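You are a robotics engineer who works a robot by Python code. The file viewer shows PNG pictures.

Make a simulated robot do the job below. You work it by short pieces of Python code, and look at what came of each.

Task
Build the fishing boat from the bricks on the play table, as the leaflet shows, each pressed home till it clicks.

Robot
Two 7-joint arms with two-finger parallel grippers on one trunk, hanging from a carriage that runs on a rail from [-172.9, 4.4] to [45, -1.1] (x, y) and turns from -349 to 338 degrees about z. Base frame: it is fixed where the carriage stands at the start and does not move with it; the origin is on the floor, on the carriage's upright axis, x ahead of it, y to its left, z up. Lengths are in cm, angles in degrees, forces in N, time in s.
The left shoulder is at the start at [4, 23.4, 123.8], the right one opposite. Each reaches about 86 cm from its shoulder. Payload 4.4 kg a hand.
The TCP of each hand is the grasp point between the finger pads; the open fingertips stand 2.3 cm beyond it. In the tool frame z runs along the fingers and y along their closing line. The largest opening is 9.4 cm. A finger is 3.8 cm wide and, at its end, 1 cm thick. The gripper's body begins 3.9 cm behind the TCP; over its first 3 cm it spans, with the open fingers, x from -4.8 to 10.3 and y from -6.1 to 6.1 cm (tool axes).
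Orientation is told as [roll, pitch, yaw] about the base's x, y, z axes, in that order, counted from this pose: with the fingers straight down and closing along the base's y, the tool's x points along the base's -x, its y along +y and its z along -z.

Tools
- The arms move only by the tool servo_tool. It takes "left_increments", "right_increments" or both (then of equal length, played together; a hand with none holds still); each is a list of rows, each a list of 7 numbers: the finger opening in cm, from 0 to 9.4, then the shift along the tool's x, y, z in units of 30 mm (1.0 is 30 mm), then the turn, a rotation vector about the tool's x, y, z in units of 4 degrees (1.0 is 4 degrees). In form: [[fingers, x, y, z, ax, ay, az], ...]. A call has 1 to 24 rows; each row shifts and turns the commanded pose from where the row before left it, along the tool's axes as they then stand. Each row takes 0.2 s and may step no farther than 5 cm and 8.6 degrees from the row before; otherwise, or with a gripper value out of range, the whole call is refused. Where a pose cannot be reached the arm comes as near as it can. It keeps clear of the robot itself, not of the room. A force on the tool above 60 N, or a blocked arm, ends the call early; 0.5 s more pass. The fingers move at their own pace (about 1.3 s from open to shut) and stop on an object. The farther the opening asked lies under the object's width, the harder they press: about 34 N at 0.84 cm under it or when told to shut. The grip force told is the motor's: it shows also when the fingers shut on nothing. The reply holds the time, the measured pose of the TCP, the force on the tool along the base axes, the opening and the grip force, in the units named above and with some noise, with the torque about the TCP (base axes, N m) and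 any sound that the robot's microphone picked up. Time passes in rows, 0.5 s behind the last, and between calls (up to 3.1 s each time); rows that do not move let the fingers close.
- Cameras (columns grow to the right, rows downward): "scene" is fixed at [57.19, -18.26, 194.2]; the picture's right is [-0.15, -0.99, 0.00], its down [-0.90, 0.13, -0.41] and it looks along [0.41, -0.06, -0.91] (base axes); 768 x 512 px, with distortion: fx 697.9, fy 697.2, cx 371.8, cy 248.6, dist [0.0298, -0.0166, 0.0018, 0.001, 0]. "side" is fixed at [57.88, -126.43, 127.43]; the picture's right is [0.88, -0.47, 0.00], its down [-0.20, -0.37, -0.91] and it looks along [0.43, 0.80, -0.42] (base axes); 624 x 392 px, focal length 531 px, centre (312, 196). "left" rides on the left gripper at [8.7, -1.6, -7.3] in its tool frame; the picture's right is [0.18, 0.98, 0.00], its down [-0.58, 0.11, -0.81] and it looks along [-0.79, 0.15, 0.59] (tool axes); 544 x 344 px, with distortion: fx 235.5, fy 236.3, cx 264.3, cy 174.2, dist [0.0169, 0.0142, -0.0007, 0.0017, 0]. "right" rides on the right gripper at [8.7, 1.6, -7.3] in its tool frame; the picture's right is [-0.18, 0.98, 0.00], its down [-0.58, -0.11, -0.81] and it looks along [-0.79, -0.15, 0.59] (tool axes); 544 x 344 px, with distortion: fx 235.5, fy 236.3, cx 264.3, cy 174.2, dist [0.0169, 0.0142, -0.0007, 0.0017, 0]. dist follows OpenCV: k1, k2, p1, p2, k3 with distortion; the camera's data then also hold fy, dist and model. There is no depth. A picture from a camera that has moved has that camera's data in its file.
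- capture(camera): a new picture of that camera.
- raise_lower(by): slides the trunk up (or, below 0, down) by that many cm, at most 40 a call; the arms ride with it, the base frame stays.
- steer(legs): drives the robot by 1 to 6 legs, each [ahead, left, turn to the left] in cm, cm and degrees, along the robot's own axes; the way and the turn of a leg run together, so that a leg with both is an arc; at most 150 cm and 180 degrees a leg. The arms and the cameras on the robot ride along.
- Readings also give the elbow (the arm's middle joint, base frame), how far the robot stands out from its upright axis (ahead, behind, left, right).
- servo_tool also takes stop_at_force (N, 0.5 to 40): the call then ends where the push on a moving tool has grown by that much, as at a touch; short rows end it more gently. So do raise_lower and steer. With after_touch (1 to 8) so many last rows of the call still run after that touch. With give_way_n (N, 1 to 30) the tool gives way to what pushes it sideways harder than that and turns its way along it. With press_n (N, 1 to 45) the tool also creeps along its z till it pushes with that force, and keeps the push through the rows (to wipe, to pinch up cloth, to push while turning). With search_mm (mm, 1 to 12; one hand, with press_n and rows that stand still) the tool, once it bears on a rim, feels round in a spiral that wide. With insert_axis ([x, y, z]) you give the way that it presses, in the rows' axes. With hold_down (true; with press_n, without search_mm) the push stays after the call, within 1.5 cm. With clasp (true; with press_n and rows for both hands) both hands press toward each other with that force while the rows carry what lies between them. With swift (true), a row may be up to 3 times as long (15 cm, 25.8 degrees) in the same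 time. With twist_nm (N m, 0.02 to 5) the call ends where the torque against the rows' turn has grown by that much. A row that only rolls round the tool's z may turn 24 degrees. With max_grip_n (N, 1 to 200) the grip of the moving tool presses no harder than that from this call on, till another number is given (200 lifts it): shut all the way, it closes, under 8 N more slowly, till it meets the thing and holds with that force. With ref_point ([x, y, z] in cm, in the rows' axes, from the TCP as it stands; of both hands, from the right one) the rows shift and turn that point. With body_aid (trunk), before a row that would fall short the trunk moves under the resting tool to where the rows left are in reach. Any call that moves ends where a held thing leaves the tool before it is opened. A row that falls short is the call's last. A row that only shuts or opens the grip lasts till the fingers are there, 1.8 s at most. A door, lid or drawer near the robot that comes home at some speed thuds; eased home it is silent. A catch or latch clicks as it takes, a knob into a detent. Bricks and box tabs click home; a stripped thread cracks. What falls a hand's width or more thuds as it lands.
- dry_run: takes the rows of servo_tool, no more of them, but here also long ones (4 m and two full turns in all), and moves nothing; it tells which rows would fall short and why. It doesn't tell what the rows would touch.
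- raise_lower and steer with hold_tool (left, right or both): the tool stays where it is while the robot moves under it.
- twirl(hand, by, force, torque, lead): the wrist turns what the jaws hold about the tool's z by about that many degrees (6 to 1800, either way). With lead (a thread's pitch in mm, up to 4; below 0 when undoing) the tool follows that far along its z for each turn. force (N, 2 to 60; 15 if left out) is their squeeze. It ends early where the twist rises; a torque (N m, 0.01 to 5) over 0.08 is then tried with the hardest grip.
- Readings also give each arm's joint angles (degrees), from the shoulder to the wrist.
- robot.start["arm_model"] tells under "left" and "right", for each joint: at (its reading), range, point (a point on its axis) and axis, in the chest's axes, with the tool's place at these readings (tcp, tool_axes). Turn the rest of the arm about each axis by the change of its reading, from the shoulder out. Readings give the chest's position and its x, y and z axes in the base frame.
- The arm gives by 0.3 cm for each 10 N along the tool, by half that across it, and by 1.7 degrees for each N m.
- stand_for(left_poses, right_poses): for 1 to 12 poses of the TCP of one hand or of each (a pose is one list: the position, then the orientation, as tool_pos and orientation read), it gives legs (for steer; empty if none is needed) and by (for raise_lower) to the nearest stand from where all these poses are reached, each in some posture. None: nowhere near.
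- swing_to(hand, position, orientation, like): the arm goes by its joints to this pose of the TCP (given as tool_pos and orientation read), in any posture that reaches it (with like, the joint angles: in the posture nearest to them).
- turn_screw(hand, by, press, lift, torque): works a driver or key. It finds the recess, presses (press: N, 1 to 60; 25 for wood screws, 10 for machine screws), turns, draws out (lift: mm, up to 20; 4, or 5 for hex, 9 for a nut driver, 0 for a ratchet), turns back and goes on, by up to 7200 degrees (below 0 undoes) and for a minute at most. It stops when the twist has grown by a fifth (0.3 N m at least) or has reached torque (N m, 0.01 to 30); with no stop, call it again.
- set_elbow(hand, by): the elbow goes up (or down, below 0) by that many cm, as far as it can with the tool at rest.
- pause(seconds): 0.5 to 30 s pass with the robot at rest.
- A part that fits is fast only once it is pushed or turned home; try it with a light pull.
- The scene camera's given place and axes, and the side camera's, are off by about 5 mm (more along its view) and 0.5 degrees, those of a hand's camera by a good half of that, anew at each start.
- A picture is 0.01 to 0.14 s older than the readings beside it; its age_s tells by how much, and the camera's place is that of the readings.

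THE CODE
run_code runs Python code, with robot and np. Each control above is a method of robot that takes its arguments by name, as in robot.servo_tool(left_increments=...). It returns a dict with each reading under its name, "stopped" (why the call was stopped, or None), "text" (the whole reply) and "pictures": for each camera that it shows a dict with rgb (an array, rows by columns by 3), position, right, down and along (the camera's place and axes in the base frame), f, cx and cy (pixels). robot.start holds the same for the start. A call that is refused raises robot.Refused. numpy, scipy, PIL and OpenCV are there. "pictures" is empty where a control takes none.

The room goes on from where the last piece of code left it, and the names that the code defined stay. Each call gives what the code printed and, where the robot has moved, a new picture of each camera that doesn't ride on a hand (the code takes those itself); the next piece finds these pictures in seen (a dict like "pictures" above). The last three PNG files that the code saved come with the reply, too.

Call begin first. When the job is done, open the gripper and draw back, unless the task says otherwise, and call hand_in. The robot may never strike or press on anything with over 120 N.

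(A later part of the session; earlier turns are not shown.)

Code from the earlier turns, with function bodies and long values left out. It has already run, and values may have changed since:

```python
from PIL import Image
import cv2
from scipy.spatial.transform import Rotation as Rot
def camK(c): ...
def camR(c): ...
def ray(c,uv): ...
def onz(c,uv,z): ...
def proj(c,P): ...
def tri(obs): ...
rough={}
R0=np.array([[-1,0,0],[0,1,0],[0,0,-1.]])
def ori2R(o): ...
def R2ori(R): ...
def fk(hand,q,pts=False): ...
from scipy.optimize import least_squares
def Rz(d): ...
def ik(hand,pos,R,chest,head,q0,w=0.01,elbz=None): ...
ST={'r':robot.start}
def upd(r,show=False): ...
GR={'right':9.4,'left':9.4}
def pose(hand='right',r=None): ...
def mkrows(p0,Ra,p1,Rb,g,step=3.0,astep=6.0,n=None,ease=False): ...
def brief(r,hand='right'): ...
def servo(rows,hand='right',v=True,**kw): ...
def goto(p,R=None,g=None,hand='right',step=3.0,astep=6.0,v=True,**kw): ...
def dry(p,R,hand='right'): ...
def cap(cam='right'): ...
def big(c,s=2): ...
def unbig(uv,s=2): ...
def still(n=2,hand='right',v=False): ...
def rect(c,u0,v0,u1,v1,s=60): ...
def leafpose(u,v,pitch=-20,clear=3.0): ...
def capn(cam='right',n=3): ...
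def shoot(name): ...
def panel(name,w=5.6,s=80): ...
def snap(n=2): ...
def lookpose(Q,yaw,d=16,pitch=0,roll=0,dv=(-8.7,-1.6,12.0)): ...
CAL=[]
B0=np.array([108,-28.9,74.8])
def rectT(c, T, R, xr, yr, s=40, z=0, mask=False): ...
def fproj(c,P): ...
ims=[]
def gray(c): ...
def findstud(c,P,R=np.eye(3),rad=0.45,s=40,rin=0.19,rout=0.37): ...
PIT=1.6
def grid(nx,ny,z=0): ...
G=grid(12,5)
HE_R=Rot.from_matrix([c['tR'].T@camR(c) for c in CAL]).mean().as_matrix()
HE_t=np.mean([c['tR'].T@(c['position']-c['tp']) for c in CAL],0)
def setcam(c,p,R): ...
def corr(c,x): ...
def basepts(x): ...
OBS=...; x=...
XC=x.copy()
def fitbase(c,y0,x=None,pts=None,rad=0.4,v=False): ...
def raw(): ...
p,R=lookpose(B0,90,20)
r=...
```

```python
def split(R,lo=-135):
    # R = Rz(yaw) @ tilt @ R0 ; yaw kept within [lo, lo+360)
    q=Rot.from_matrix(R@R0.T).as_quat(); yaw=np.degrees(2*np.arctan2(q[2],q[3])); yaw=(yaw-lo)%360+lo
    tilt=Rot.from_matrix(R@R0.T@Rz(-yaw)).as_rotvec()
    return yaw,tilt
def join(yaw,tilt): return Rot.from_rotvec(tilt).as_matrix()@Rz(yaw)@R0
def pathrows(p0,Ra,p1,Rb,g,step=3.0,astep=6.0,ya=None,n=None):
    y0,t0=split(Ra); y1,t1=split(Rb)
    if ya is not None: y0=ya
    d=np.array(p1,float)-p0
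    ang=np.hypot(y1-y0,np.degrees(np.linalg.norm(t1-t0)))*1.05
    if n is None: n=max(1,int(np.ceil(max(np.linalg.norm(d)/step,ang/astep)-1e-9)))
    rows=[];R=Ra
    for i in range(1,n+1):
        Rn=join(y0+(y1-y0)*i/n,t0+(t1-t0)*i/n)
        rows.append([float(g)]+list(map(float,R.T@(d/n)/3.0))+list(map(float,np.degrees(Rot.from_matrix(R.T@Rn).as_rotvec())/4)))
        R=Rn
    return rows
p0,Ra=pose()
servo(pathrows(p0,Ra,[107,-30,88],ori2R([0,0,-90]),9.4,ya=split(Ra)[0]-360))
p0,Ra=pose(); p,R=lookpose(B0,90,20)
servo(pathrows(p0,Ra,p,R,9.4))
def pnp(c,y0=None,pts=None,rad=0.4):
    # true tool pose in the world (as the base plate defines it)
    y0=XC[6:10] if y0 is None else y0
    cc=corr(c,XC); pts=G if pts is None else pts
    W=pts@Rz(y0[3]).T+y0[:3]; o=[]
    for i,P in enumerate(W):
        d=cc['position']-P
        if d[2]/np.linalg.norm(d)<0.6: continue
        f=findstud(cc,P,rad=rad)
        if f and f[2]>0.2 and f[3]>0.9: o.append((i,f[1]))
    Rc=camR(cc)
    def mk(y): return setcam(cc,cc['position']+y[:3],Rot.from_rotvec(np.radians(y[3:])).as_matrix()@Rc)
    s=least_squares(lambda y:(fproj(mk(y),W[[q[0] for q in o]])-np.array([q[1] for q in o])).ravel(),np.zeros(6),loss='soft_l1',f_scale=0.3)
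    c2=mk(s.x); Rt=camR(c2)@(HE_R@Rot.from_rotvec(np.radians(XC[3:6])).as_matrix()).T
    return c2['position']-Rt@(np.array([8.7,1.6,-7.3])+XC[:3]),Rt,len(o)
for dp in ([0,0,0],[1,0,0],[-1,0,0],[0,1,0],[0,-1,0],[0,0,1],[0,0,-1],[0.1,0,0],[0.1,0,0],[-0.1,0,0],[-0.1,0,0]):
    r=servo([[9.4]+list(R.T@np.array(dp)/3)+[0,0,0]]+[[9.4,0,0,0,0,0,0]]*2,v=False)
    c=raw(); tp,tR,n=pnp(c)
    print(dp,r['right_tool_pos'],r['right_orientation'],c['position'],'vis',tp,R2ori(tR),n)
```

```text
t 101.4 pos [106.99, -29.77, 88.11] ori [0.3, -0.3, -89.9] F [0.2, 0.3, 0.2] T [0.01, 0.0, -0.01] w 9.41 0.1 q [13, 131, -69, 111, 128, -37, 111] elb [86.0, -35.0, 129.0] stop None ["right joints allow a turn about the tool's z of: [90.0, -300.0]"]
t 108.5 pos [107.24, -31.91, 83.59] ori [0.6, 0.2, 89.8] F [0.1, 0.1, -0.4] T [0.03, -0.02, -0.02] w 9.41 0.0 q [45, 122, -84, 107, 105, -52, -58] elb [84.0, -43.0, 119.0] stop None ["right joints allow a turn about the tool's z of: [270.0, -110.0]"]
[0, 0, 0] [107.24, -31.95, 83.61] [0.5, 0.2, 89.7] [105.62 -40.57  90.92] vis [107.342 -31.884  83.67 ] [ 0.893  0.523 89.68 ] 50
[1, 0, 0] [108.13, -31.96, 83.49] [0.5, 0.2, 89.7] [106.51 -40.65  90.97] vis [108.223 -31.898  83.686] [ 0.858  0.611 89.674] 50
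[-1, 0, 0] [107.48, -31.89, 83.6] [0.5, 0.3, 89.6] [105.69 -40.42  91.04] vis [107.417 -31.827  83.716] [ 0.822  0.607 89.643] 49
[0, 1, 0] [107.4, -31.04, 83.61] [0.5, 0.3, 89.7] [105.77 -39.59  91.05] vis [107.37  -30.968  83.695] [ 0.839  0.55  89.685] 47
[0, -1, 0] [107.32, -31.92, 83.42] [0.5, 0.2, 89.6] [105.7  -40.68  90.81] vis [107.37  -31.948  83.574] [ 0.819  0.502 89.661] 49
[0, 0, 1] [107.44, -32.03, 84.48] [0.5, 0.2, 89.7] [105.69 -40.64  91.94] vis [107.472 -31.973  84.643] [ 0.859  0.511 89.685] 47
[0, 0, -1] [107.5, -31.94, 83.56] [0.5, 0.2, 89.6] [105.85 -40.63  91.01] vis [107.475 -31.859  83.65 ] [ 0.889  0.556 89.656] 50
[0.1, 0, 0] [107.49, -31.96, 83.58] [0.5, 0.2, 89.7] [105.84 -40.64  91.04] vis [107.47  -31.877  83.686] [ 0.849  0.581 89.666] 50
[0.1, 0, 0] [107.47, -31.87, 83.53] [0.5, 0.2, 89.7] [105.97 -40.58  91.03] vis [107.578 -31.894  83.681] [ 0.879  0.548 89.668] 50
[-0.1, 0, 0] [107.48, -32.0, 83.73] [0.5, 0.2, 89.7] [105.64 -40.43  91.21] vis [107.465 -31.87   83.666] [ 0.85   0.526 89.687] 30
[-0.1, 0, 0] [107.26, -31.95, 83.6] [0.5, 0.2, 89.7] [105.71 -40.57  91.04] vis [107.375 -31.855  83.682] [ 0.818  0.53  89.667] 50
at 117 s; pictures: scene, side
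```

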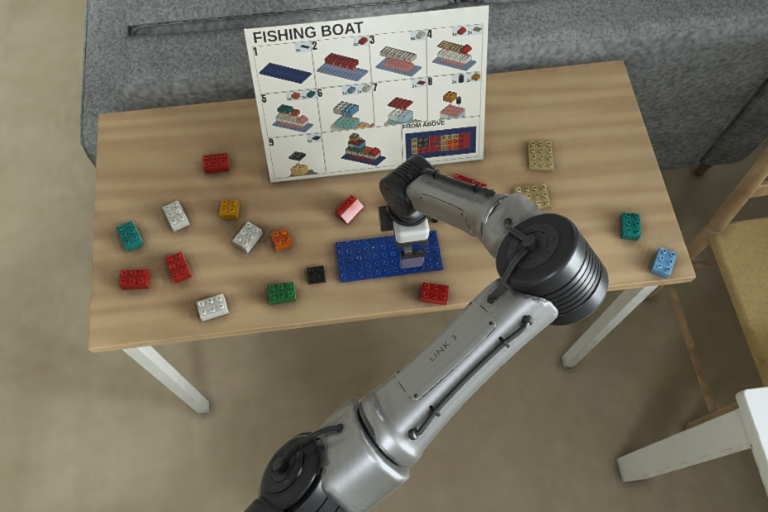

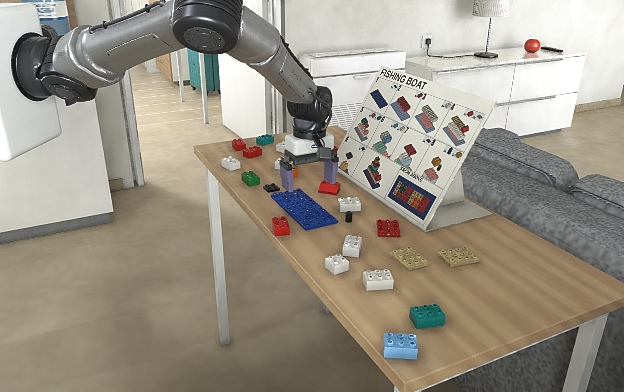

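```python
VIS=[]
for c in CAL:
    tp,tR,n=pnp(c)
    Rc=tR@HE_R@Rot.from_rotvec(np.radians(XC[3:6])).as_matrix(); pc=tp+tR@(np.array([8.7,1.6,-7.3])+XC[:3])
    VIS.append((pc,Rc))
print('nominal cam in tool', HE_t)
def resh(x,v=False):
    out=[]
    for c,(pc,Rc) in zip(CAL,VIS):
        Wd=Rot.from_rotvec(np.radians([x[9],x[10],x[11]])).as_matrix()
        pc2=Wd@(pc-XC[6:9])+XC[6:9]+x[6:9]; Rc2=Wd@Rc
        cc=corr(c,x)
        e1=pc2-cc['position']; e2=np.degrees(Rot.from_matrix(Rc2@camR(cc).T).as_rotvec())
        e3=pc2-(c['tp']+c['tR']@(np.array([8.7,1.6,-7.3])+x[:3]+x[12:15]))
        if v: print(np.round(R2ori(c['tR'])),e1,e3,e2)
        out+=[e1/0.1,e2/0.12,e3/0.1]
    return np.concatenate(out+[x[9:11]/0.3])
s=least_squares(resh,np.r_[XC[:6],np.zeros(9)]); print(s.x); resh(s.x,True)
print(np.sqrt(np.diag(np.linalg.inv(s.jac.T@s.jac))))
XH=s.x
```

```text
nominal cam in tool [ 8.752  1.668 -7.4  ]
[ 0.126  0.084 -0.201 -0.083  0.274  0.009  0.035 -0.035  0.025  0.027 -0.012 -0.128  0.052  0.068 -0.1  ]
[ 0. -0. -0.] [0.071 0.01  0.009] [0.04  0.087 0.029] [-0.046  0.062 -0.001]
[-0.  0. 45.] [-0.066  0.001  0.081] [0.003 0.105 0.089] [-0.016  0.014 -0.062]
[ 0.  0. 90.] [ 0.03  -0.111  0.039] [0.08  0.124 0.001] [ 0.061 -0.008 -0.019]
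[ 0.  0. 90.] [ 0.069 -0.105  0.042] [-0.091  0.071 -0.127] [0.062 0.064 0.059]
[-0. 20. 90.] [-0.074 -0.032 -0.001] [-0.055 -0.042  0.004] [ 0.024 -0.061  0.005]
[15.  0. 90.] [-0.062 -0.113 -0.128] [-0.026  0.052  0.034] [ 0.057 -0.076 -0.093]
[-12.  10. 120.] [ 0.034 -0.042  0.031] [ 0.073 -0.002 -0.027] [-0.017  0.048  0.015]
[ 0. 20. 45.] [ 0.075 -0.046 -0.007] [ 0.038  0.009 -0.026] [-0.056  0.059 -0.157]
[ 0. 22.  0.] [ 0.079  0.029 -0.12 ] [-0.105  0.021 -0.051] [-0.148  0.142  0.022]
[ -0.   0. -45.] [ 0.089 -0.067  0.011] [-0.019  0.008 -0.019] [ 0.006 -0.094  0.077]
[  0.   0. -90.] [-0.062 -0.016 -0.035] [-0.038  0.065  0.086] [ 0.074 -0.06  -0.043]
[  0.   0. -90.] [ 0.131  0.089 -0.043] [-0.064  0.05  -0.041] [-0.098 -0.081  0.108]
[  0.  20. -90.] [-0.121 -0.171  0.012] [-0.044  0.002  0.09 ] [-0.034 -0.031  0.096]
[-15.   0. -90.] [ 0.056 -0.06   0.028] [-0.042  0.085  0.039] [0.061 0.038 0.016]
[0.03  0.038 0.101 0.034 0.113 0.103 0.022 0.022 0.1   0.032 0.033 0.149 0.038 0.038 0.038]
at 117 s; pictures: none, as the robot has not moved
```

```python
HEp=HE_t+XH[:3]; HER=HE_R@Rot.from_rotvec(np.radians(XH[3:6])).as_matrix()
def fix(c):
    # best estimate of the tool pose from both readings; camera set from it
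    R1=c['R0']@HE_R.T; p1=c['pos0']-R1@HE_t
    tR=Rot.from_matrix([R1,R1,c['tR']]).mean().as_matrix(); tp=(p1+c['tp'])/2
    return settool(c,tp,tR)
def settool(c,tp,tR):
    c=setcam(c,tp+tR@HEp,tR@HER); c['TP'],c['TR']=np.array(tp),np.array(tR); return c
def look(n=2,settle=2):
    if settle: still(settle)
    c=capn('right',n); c['tp'],c['tR']=pose(); c['pos0']=np.array(c['position']); c['R0']=camR(c); c['w']=ST['r']['right_gripper_width']; gray(c)
    return fix(c)
def coarse(c,pts,T,yaw,dxy=1.5,dyaw=25,s=20,R=np.eye(3)):
    # correlation search over x,y,yaw on the plane of the stud tops
    ext=np.abs(pts[:,:2]).max()*1.5+dxy+1; n=int(ext*s); g=np.arange(-n,n+1)/s
    X,Y=np.meshgrid(g,g); W=np.array(T)+X[...,None]*R[:,0]+Y[...,None]*R[:,1]
    m=fproj(c,W.reshape(-1,3)).reshape(X.shape+(2,)).astype(np.float32)
    I=cv2.remap(gray(c),m[...,0],m[...,1],cv2.INTER_LINEAR,borderMode=cv2.BORDER_REPLICATE); I=cv2.GaussianBlur(I,(0,0),0.8)
    U,V=np.meshgrid(np.arange(2*n+1,dtype=np.float32),np.arange(2*n+1,dtype=np.float32)); D=[]
    for a in np.arange(12)*np.pi/6:
        ca,sa=np.float32(np.cos(a)*s),np.float32(np.sin(a)*s)
        D.append(cv2.remap(I,U+ca*np.float32(.37),V+sa*np.float32(.37),cv2.INTER_LINEAR)-cv2.remap(I,U+ca*np.float32(.17),V+sa*np.float32(.17),cv2.INTER_LINEAR))
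    S=np.tanh(np.array(D)/0.25).mean(0).astype(np.float32); S=cv2.GaussianBlur(S,(0,0),1.0)
    h=int(dxy*s); best=(-9,)
    for a in np.arange(-dyaw,dyaw+.1,1.5)+yaw:
        o=np.round(pts@Rz(a).T*s).astype(int); A=sum(S[n+q[1]-h:n+q[1]+h+1,n+q[0]-h:n+q[0]+h+1] for q in o)/len(o)
        j,i=np.unravel_index(A.argmax(),A.shape)
        if A[j,i]>best[0]: best=(A[j,i],np.array(T)+R[:,0]*(i-h)/s+R[:,1]*(j-h)/s,a)
    return best
def detect(c,W,R=np.eye(3),rad=0.3,mins=0.1,mincos=0.5,cov=0.85):
    o=[]
    for i,P in enumerate(W):
        d=c['position']-P
        if d@R[:,2]/np.linalg.norm(d)<mincos: continue
        f=findstud(c,P,R,rad=rad)
        if f and f[2]>mins and f[3]>=cov: o.append((i,f[1],f[2]))
    return o
def fitpart(c,pts,T,yaw,freez=False,rad=0.3,**kw):
    y=np.r_[T,yaw].astype(float)
    for it in range(2):
        o=detect(c,pts@Rz(y[3]).T+y[:3],rad=rad if it==0 else 0.2,**kw)
        if len(o)<min(2,len(pts)): return None
        z0=y[2]; ya=y[3]
        def r2(y): return np.r_[(fproj(c,(pts[[q[0] for q in o]])@Rz(y[3]).T+y[:3])-np.array([q[1] for q in o])).ravel(),(y[2]-z0)*(0.01 if freez else 300),(y[3]-ya)*1e-3]
        s=least_squares(r2,y,loss='soft_l1',f_scale=0.3); y=s.x
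    return y,len(o),float(np.sqrt(np.mean(s.fun[:-2]**2)))
SH=0.4
def wire(nx,ny,h,sh=None):
    sh=SH if sh is None else sh
    a,b=nx*PIT/2-0.01,ny*PIT/2-0.01; L=[]
    cs=[(-a,-b),(a,-b),(a,b),(-a,b)]
    for i in range(4):
        p,q=cs[i],cs[(i+1)%4]
        L+=[np.array([[*p,-sh],[*q,-sh]]),np.array([[*p,-sh-h],[*q,-sh-h]]),np.array([[*p,-sh],[*p,-sh-h]])]
    t=np.linspace(0,2*np.pi,20)
    for P in grid(nx,ny): L.append(P+np.c_[0.28*np.cos(t),0.28*np.sin(t),0*t])
    return L
def overlay(c,items,s=6,pad=14,box=None,gain=1.0,flip=True):
    # items: (lines, T, R, colour)
    PL=[([fproj(c,l@R.T+T) for l in L],col) for L,T,R,col in items]
    if box is None:
        A=np.vstack([p for P,_ in PL for p in P]); lo=np.maximum(np.floor(A.min(0))-pad,0).astype(int); hi=np.minimum(np.ceil(A.max(0))+pad,[c['rgb'].shape[1],c['rgb'].shape[0]]).astype(int)
    else: lo,hi=np.array(box[:2]),np.array(box[2:])
    im=cv2.resize(np.ascontiguousarray(c['rgb'][lo[1]:hi[1],lo[0]:hi[0]]),None,fx=s,fy=s,interpolation=cv2.INTER_CUBIC)
    if gain!=1: im=(255*(im/255.)**(1/gain)).astype(np.uint8)
    for P,col in PL:
        for p in P: cv2.polylines(im,[np.round(((p-lo+0.5)*s-0.5)*16).astype(np.int32)],False,col,1,cv2.LINE_AA,4)
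    return im[::-1,::-1] if flip else im
def sheet(ims,name='b.png',W=1800):
    rows=[[]];w=0
    for im in ims:
        if w+im.shape[1]>W and rows[-1]: rows.append([]);w=0
        rows[-1].append(im); w+=im.shape[1]+4
    H=sum(max(i.shape[0] for i in r)+4 for r in rows); Wd=max(sum(i.shape[1]+4 for i in r) for r in rows)
    out=np.zeros((H,Wd,3),np.uint8);y=0
    for r in rows:
        x=0
        for im in r: out[y:y+im.shape[0],x:x+im.shape[1]]=im; x+=im.shape[1]+4
        y+=max(i.shape[0] for i in r)+4
    Image.fromarray(out).save(name)
CF=[fix(c) for c in CAL]
ims=[]
for k,n,nx,ny,h,yaw in [(2,'white4',3,2,1.92,-10),(3,'white4',3,2,1.92,-10),(6,'red4',3,2,1.92,75),(9,'red4',3,2,1.92,75),(7,'redplate',4,3,0.64,65),(0,'blackplate',2,2,0.64,0)]:
    T=np.r_[rough[n][:2]-[1.3,0],75.02+h-0.64]; c=CF[k]
    b=coarse(c,grid(nx,ny),T,yaw,dyaw=45); f=fitpart(c,grid(nx,ny),b[1],b[2],freez=True); print(n,k,b,f)
    if f: ims.append(overlay(c,[(wire(nx,ny,h),f[0][:3],Rz(f[0][3]),(0,255,0))],gain=1.4))
f=fitpart(CF[0],G,[107.24,-28.93,75.02],-90.86,freez=True); print(f)
ims.append(overlay(CF[0],[(wire(12,5,0.64),f[0][:3],Rz(f[0][3]),(0,255,0))],gain=1.4))
sheet(ims)
```

```text
white4 2 (np.float32(0.91245323), array([116.91 , -33.459,  76.3  ]), np.float64(-20.5)) (array([116.936, -33.417,  76.25 , -20.873]), 6, 0.043195511005894506)
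white4 3 (np.float32(0.78363544), array([117.06 , -33.409,  76.3  ]), np.float64(-20.5)) (array([117.033, -33.386,  76.302, -20.974]), 5, 0.04480178581750089)
red4 6 (np.float32(0.96247154), array([ 98.383, -35.859,  76.3  ]), np.float64(73.5)) (array([ 98.427, -35.881,  76.333,  73.723]), 6, 0.04054180247775874)
red4 9 (np.float32(0.957216), array([ 98.383, -35.909,  76.3  ]), np.float64(75.0)) (array([ 98.373, -35.869,  76.324,  73.812]), 6, 0.04771368811084779)
redplate 7 (np.float32(0.9107315), array([118.87 , -46.083,  75.02 ]), np.float64(59.0)) (array([118.93 , -46.134,  74.952,  58.215]), 12, 0.09196176463270994)
blackplate 0 (np.float32(0.98191947), array([105.44 , -15.159,  75.02 ]), np.float64(-1.5)) (array([105.423, -15.179,  75.064,   0.255]), 4, 0.04529972491745612)
(array([107.198, -28.967,  75.012, -90.865]), 58, 0.06538925401867253)
at 117 s; pictures: none, as the robot has not moved
```

View /workdir/runs/start0/b.png

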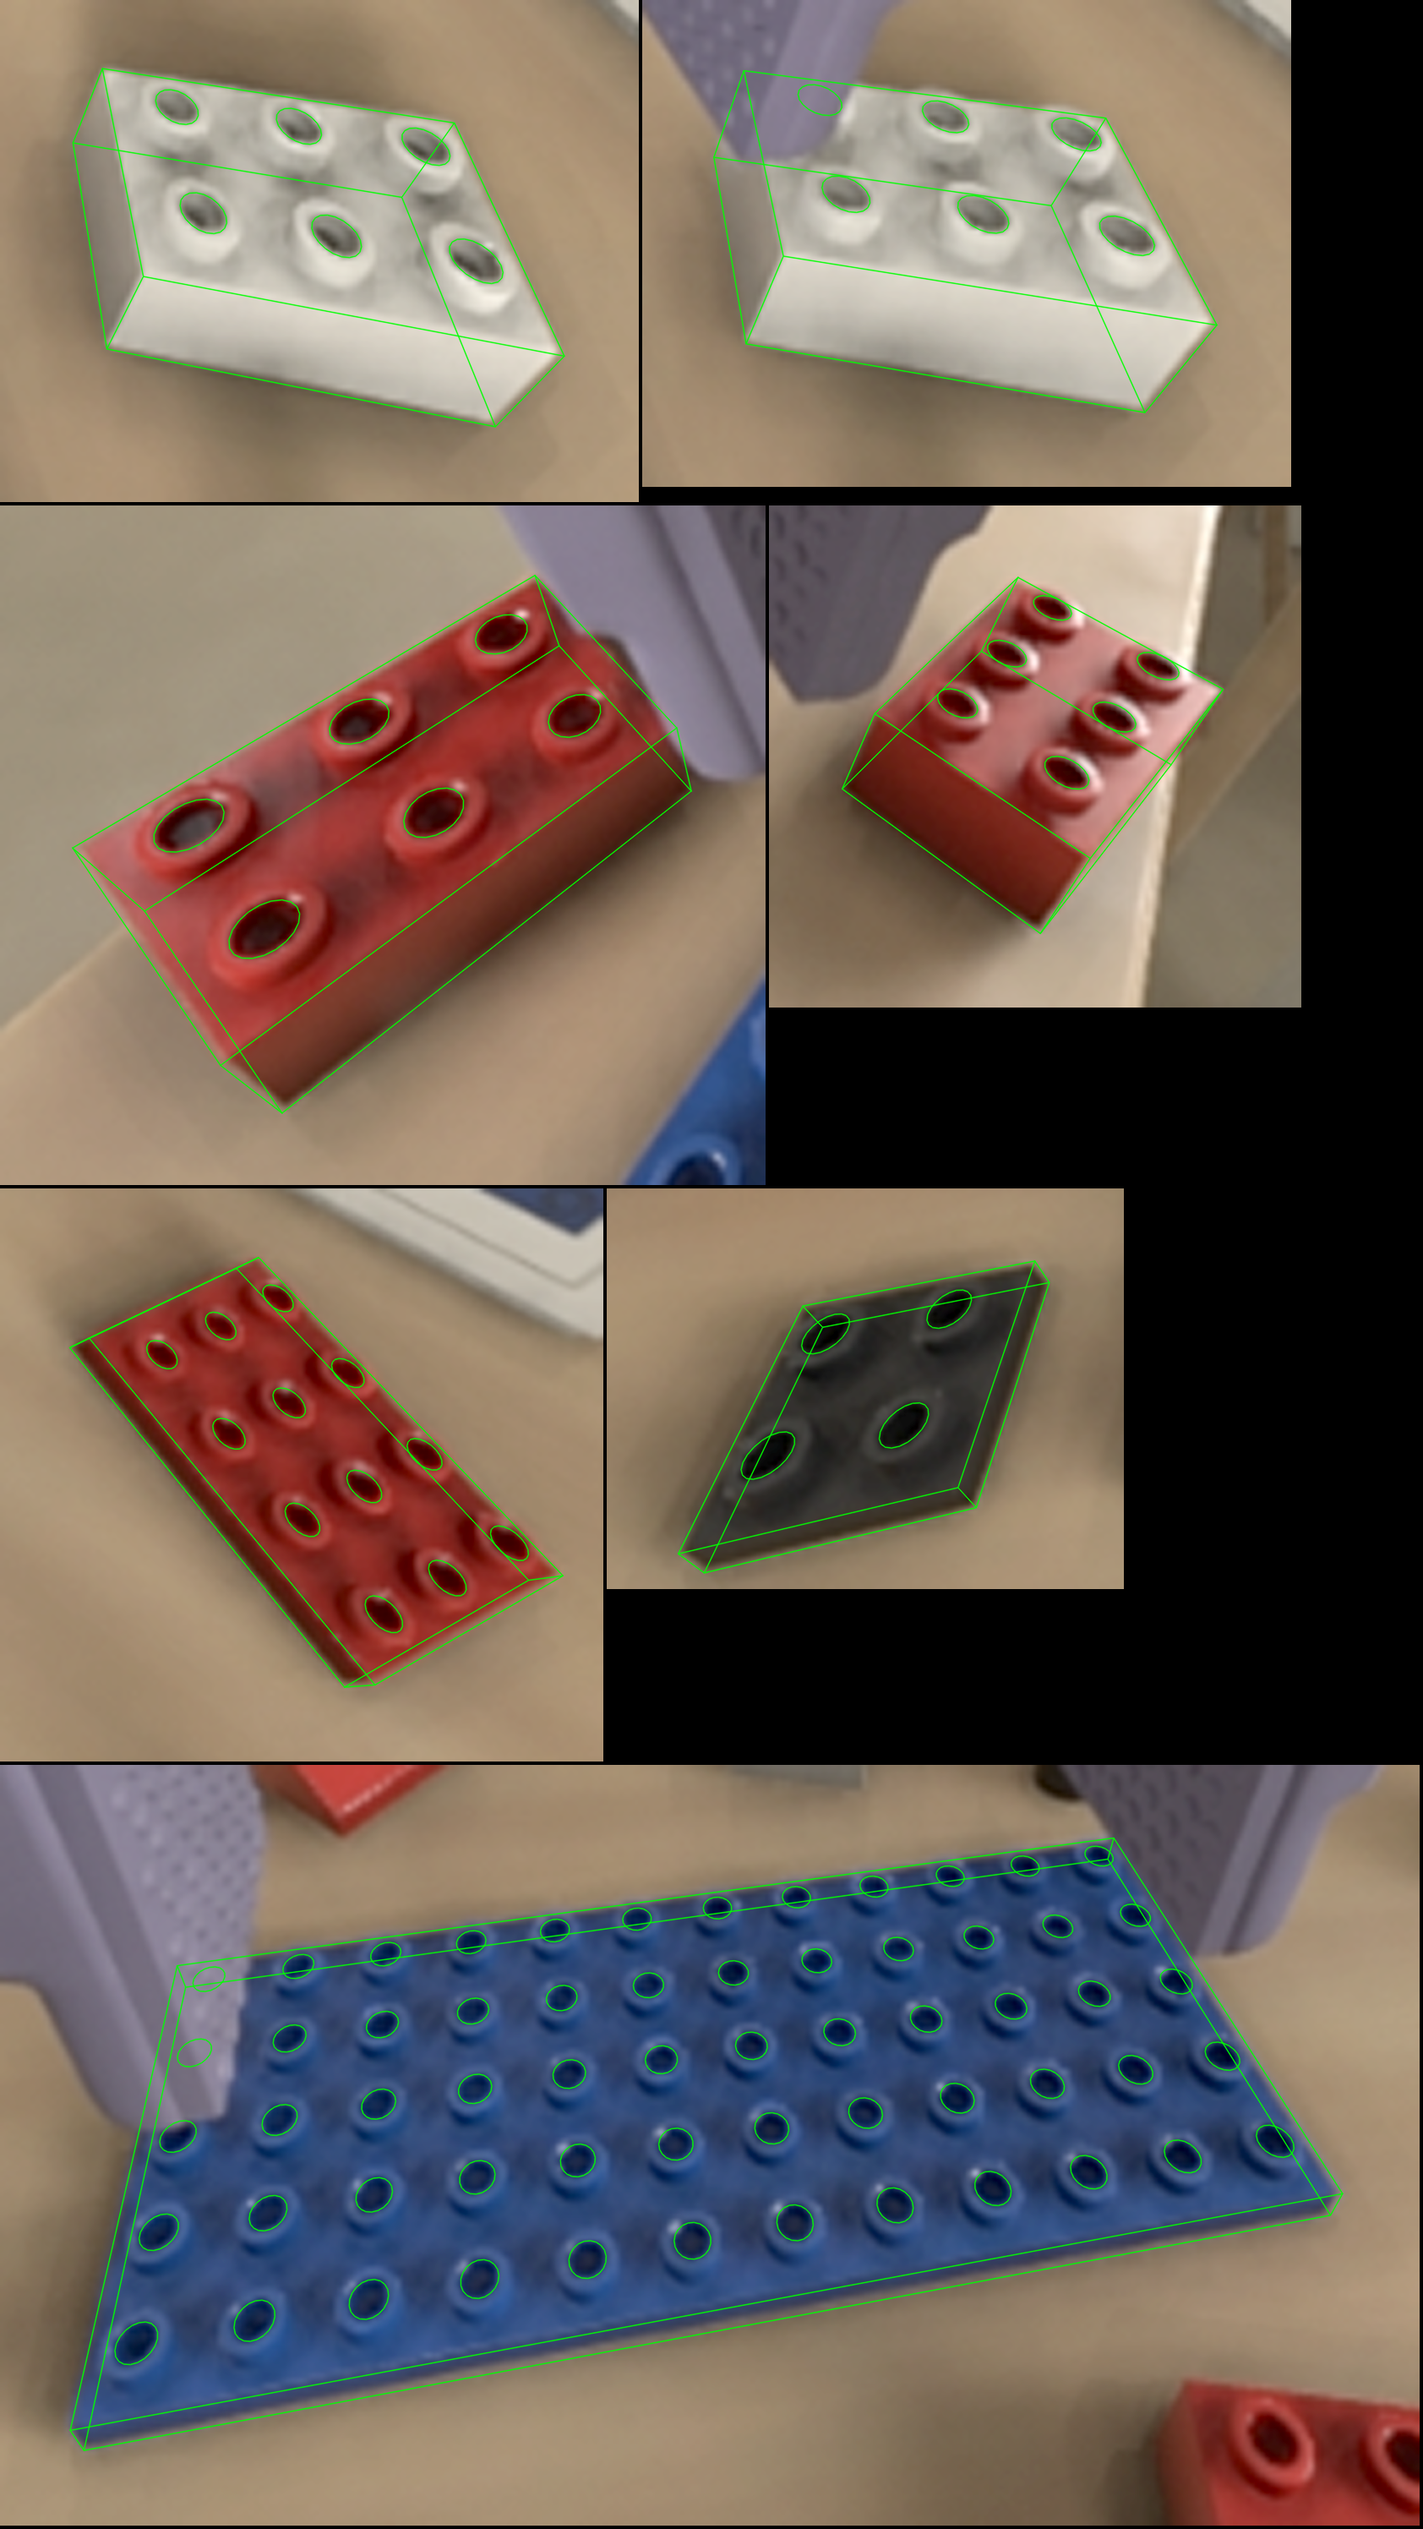

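```python
def goto(p,R=None,g=None,step=3.0,astep=6.0,v=True,settle=0,**kw):
    p0,Ra=EST()
    if R is None: R=Ra
    R=np.array(R,float)
    if R.shape==(3,): R=ori2R(R)
    g=GR['right'] if g is None else g
    rows=pathrows(p0,Ra,p,R,g,step,astep)+[[g,0,0,0,0,0,0]]*settle
    r=servo(rows,'right',v,**kw)
    CMD['p'],CMD['R']=np.array(p,float),R
    if r['stopped'] or kw.get('press_n'): sync()
    else:
        pm,Rm=pose()
        if np.linalg.norm(pm-CMD['p'])>0.45 or Rot.from_matrix(Rm@R.T).magnitude()>np.radians(1.2):
            print('  !! off command',pm-CMD['p'],np.degrees(Rot.from_matrix(Rm@R.T).as_rotvec()))
    return r
CMD={}
def sync(p=None,R=None):
    pm,Rm=pose(); CMD['p']=pm if p is None else np.array(p,float); CMD['R']=Rm if R is None else R
def EST(): return CMD['p'].copy(),CMD['R'].copy()
def grip(g,v=True,**kw):
    r=servo([[g,0,0,0,0,0,0]],'right',False,**kw); r=servo([[g,0,0,0,0,0,0]]*2,'right',v,**kw); return r
sync()
goto([100,-23,84],[0,0,90],settle=2)
grip(0)
cK=look()
goto([100,-23,77.3],[0,0,90],step=1.5,settle=2)
r=goto([100,-23,75.8],[0,0,90],step=0.1,stop_at_force=3)
r=upd(robot.pause(seconds=0.5)); brief(r); print(r['right_mean force'])
cT=look(settle=0); print(cT['TP'])
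goto([100,-23,84],[0,0,90],step=1.5,settle=2)
FING=lambda w:[np.array([[-1.9,y,-3],[-1.9,y,2.3],[1.9,y,2.3],[1.9,y,-3]]) for y in (-w/2,w/2,-w/2-1,w/2+1)]
sheet([overlay(cK,[(FING(0),cK['TP'],cK['TR'],(0,255,0))],s=5,gain=1.3),overlay(CF[2],[(FING(9.41),CF[2]['TP'],CF[2]['TR'],(0,255,0))],s=4,gain=1.3),overlay(cT,[(FING(0),cT['TP'],cT['TR'],(0,255,0))],s=5,gain=1.3)])
```

```text
t 117.9 pos [99.97, -23.09, 84.21] ori [-0.1, -0.1, 90.1] F [0.7, -0.3, -0.9] T [0.02, -0.01, 0.0] w 9.41 0.0 q [41, 124, -78, 128, 93, -50, -33] elb [84.0, -43.0, 121.0] stop None ["right joints allow a turn about the tool's z of: [200.0, -140.0]"]
t 120.2 pos [99.94, -23.06, 84.18] ori [-0.1, -0.2, 90.1] F [-0.2, -0.3, -1.1] T [0.0, -0.01, 0.03] w 0.0 26.1 q [41, 124, -78, 128, 93, -50, -33] elb [84.0, -43.0, 121.0] stop None ["right joints allow a turn about the tool's z of: [200.0, -140.0]"]
t 122.2 pos [100.05, -22.67, 77.33] ori [-0.1, -0.2, 90.2] F [-0.3, 0.1, -0.2] T [0.03, 0.02, 0.02] w 0.0 25.9 q [38, 116, -84, 124, 83, -43, -26] elb [87.0, -41.0, 118.0] stop None ["right joints allow a turn about the tool's z of: [200.0, -140.0]"]
t 125.3 pos [100.1, -22.91, 76.31] ori [-0.1, -0.1, 90.1] F [0.1, 0.5, 0.4] T [0.02, 0.01, -0.01] w 0.0 26.5 q [38, 114, -86, 124, 82, -42, -25] elb [88.0, -41.0, 117.0] stop stopped in row 13 (right hand): the force on the tool changed by as much as was asked; the commanded pose now lies on the row's line, as far along as the tool got ["right joints allow a turn about the tool's z of: [200.0, -150.0]", "stopped in row 13 (right hand): the force on the tool changed by as much as was asked; the commanded pose now lies on the row's line, as far along as the tool got"]
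t 125.8 pos [100.1, -22.91, 76.32] ori [-0.1, -0.2, 90.1] F [0.1, 0.6, -0.2] T [-0.01, 0.0, -0.02] w 0.0 26.6 q [38, 114, -86, 124, 82, -42, -26] elb [88.0, -41.0, 117.0] stop None 
[0.17, 0.21, 0.07]
[100.065 -22.858  76.335]
t 127.6 pos [99.88, -23.1, 83.81] ori [-0.1, -0.2, 90.2] F [0.0, 0.1, 0.0] T [0.01, 0.03, 0.02] w 0.0 26.5 q [39, 124, -78, 128, 93, -49, -33] elb [84.0, -42.0, 121.0] stop None ["right joints allow a turn about the tool's z of: [200.0, -140.0]"]
at 128 s; pictures: scene, side
```

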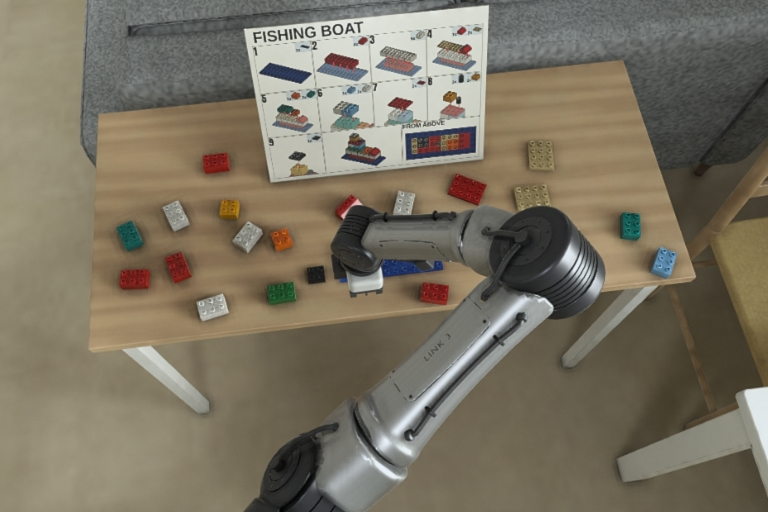

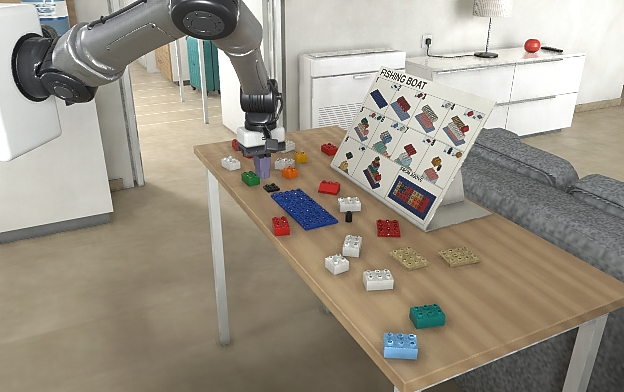

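View /workdir/runs/start0/b.png

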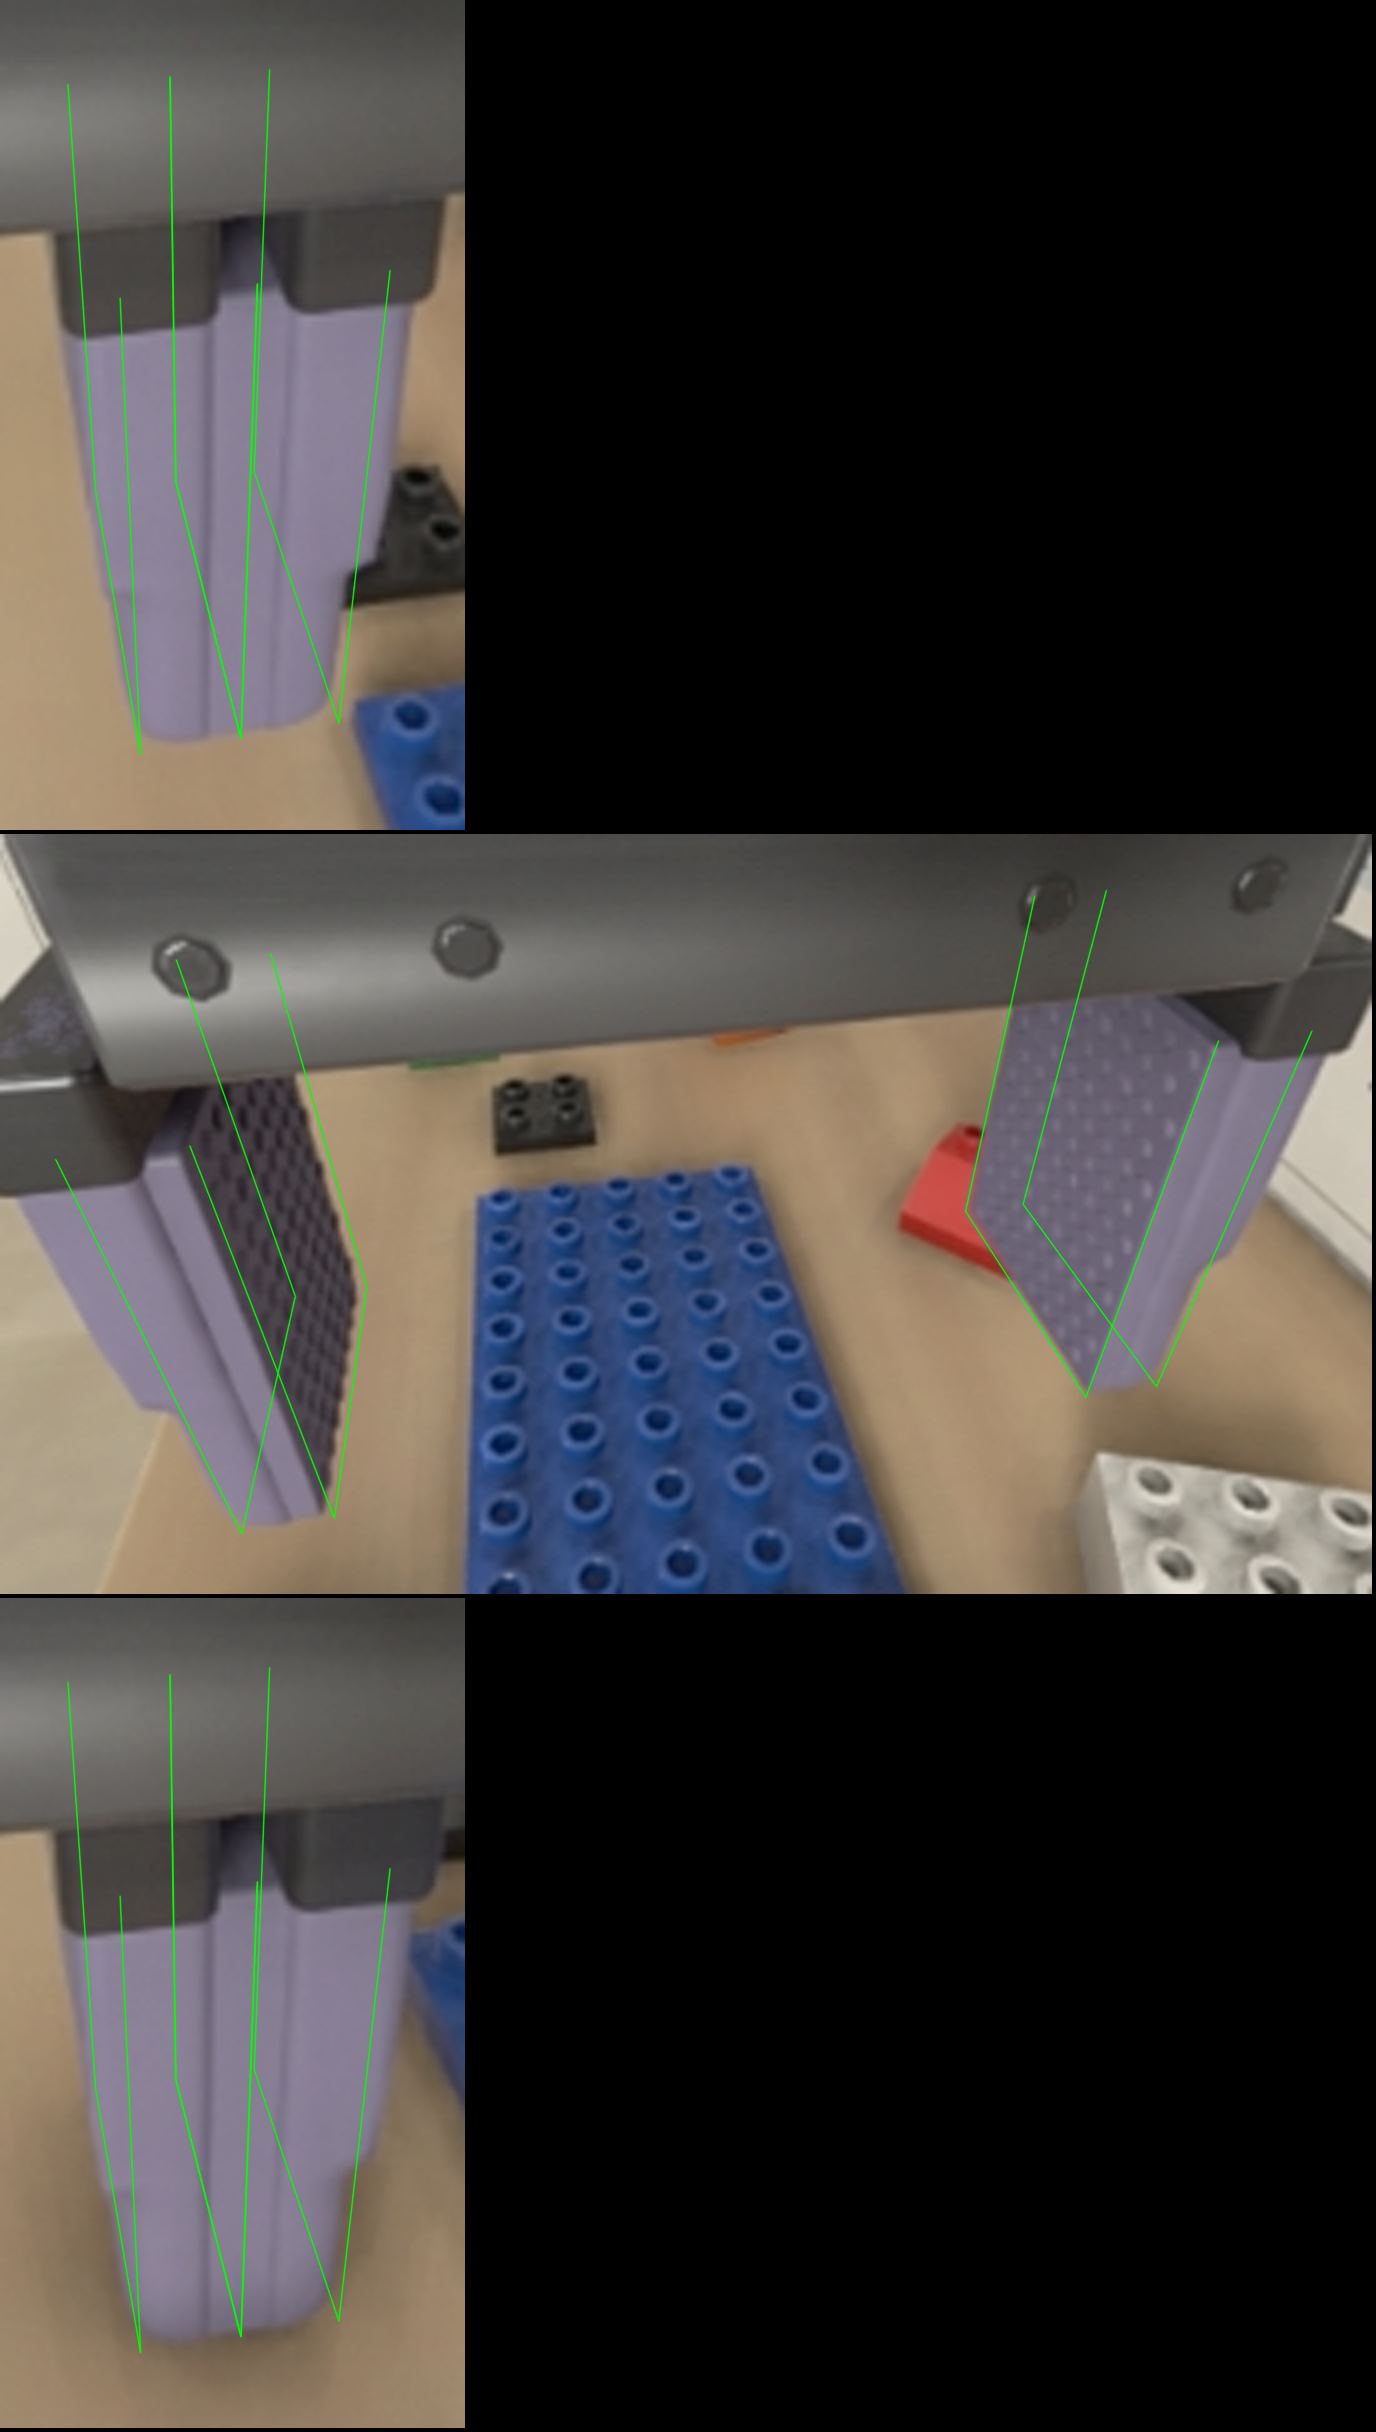

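```python
TZ=74.0; SH=0.38; ZB=75.02
def sheet(ims,name='b.png',W=1800):
    rows=[[]];w=0
    for im in ims:
        if w+im.shape[1]>W and rows[-1]: rows.append([]);w=0
        rows[-1].append(im); w+=im.shape[1]+4
    H=sum(max(i.shape[0] for i in r)+4 for r in rows); Wd=max(sum(i.shape[1]+4 for i in r) for r in rows)
    out=np.zeros((H,Wd,3),np.uint8);y=0
    for r in rows:
        x=0
        for im in r: out[y:y+im.shape[0],x:x+im.shape[1]]=im; x+=im.shape[1]+4
        y+=max(i.shape[0] for i in r)+4
    im=Image.fromarray(out); k=min(1,1900/Wd,1500/H)
    if k<1: im=im.resize((int(Wd*k),int(H*k)),Image.LANCZOS)
    im.save(name)
KIND={}
for n in rough:
    KIND[n]=(2,3,1.92)
for n in ('yellow','orange','white22'): KIND[n]=(2,2,1.92)
for n in ('tan1','tan2','redplate'): KIND[n]=(4,3,0.64)
KIND['blackplate']=(2,2,0.64); KIND['blackround']=(1,1,1.92); KIND['base']=(12,5,0.64)
def studs(n):
    if n=='slope': return grid(1,3)+[-0.8,0,0]
    return grid(*KIND[n][:2])
def ztop(n): return ZB-0.64+KIND[n][2]
PART={}
def survey(c,names):
    ims=[]
    for n in names:
        T=np.r_[rough[n][:2]+[-1.8,0.1],ztop(n)]
        b=coarse(c,studs(n),T,0,dxy=1.0,dyaw=180 if n=='slope' else (0 if n=='blackround' else 90))
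        f=fitpart(c,studs(n),b[1],b[2])
        print(n,round(float(b[0]),2),f)
        if f: PART[n]=f[0]; ims.append(overlay(c,[(wire(*KIND[n]),f[0][:3],Rz(f[0][3]),(0,255,0))],s=4,pad=8,gain=1.3))
    return ims
goto([102,-15,90],[0,0,45],g=9.4)
ims=[]
for Q,yaw,names in [([110,-9,76],0,['green','blackplate','orange','white2']),([106,9,76],0,['white3','red2','red3']),([119,12,76],0,['teal1','white1']),([126,1,76],0,['red1','yellow'])]:
    p,R=lookpose(Q,yaw,23,10 if Q[0]<115 else -3,dv=(-8.7,-1.6,13)); print(p,dry(p,R)); goto(p,R); c=look(); ims+=survey(c,names)
sheet(ims,'s1.png')
```

```text
t 129.7 pos [101.96, -15.07, 89.94] ori [0.1, 0.1, 44.6] F [0.4, -0.3, 0.5] T [-0.01, 0.01, 0.0] w 9.4 0.0 q [36, 118, -56, 128, 99, -64, 21] elb [87.0, -40.0, 120.0] stop None ["right joints allow a turn about the tool's z of: [150.0, -190.0]"]
[108.07   -8.26   88.236] every row is in reach
t 132.0 pos [108.01, -8.44, 88.06] ori [0.1, 9.8, 0.1] F [-0.4, 0.3, 0.4] T [0.03, -0.01, -0.01] w 9.4 0.1 q [29, 98, -40, 110, 102, -82, 64] elb [95.0, -36.0, 111.0] stop None ["right joints allow a turn about the tool's z of: [110.0, -230.0]"]
green 0.55 None
blackplate 0.96 (array([105.626, -15.106,  75.02 , -90.063]), 4, 0.07956372588368703)
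orange 0.87 (array([113.372,  -9.579,  76.3  ,  13.112]), 4, 0.04485684016116194)
white2 0.9 (array([114.829,  -3.364,  76.3  ,  48.579]), 6, 0.09567341514659616)
[104.07    9.74   88.236] every row is in reach
t 134.9 pos [104.17, 9.88, 87.95] ori [0.2, 9.8, 0.2] F [-1.0, 0.6, -1.2] T [0.01, 0.01, 0.01] w 9.4 0.1 q [50, 64, -43, 106, 87, -105, 86] elb [101.0, -22.0, 97.0] stop None ["right joints allow a turn about the tool's z of: [80.0, -250.0]"]
white3 0.96 (array([101.79 ,   3.893,  76.3  ,  10.269]), 6, 0.041930802090166155)
red2 0.85 (array([110.498,   9.695,  76.3  , -73.586]), 6, 0.08532787726864922)
red3 0.39 (array([108.407,  16.837,  76.3  ,  83.745]), 2, 0.041400148414292015)
[114.367  12.74   87.489] every row is in reach
t 137.4 pos [114.44, 12.61, 87.6] ori [-0.1, -3.0, 0.2] F [0.0, 0.1, 1.3] T [0.0, -0.01, 0.03] w 9.4 0.1 q [57, 58, -46, 89, 70, -103, 72] elb [101.0, -17.0, 97.0] stop None ["right joints allow a turn about the tool's z of: [100.0, -240.0]"]
teal1 0.93 (array([118.389,  18.348,  76.3  , -69.447]), 6, 0.08100586542287136)
white1 0.88 (array([121.298,   9.671,  76.3  , -70.271]), 6, 0.07912734345642894)
[121.367   1.74   87.489] every row is in reach
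t 139.3 pos [121.27, 1.48, 87.41] ori [0.0, -3.0, 0.1] F [0.1, -0.3, 0.3] T [0.0, 0.0, -0.03] w 9.4 0.0 q [52, 69, -43, 82, 73, -98, 57] elb [100.0, -24.0, 99.0] stop None ["right joints allow a turn about the tool's z of: [120.0, -230.0]"]
red1 0.86 (array([131.677,   1.453,  76.3  ,  -0.219]), 6, 0.08179691771046876)
yellow 0.93 (array([121.046,  -0.482,  76.3  , -11.048]), 4, 0.02911948072928985)
at 140 s; pictures: scene, side, s1.png
```

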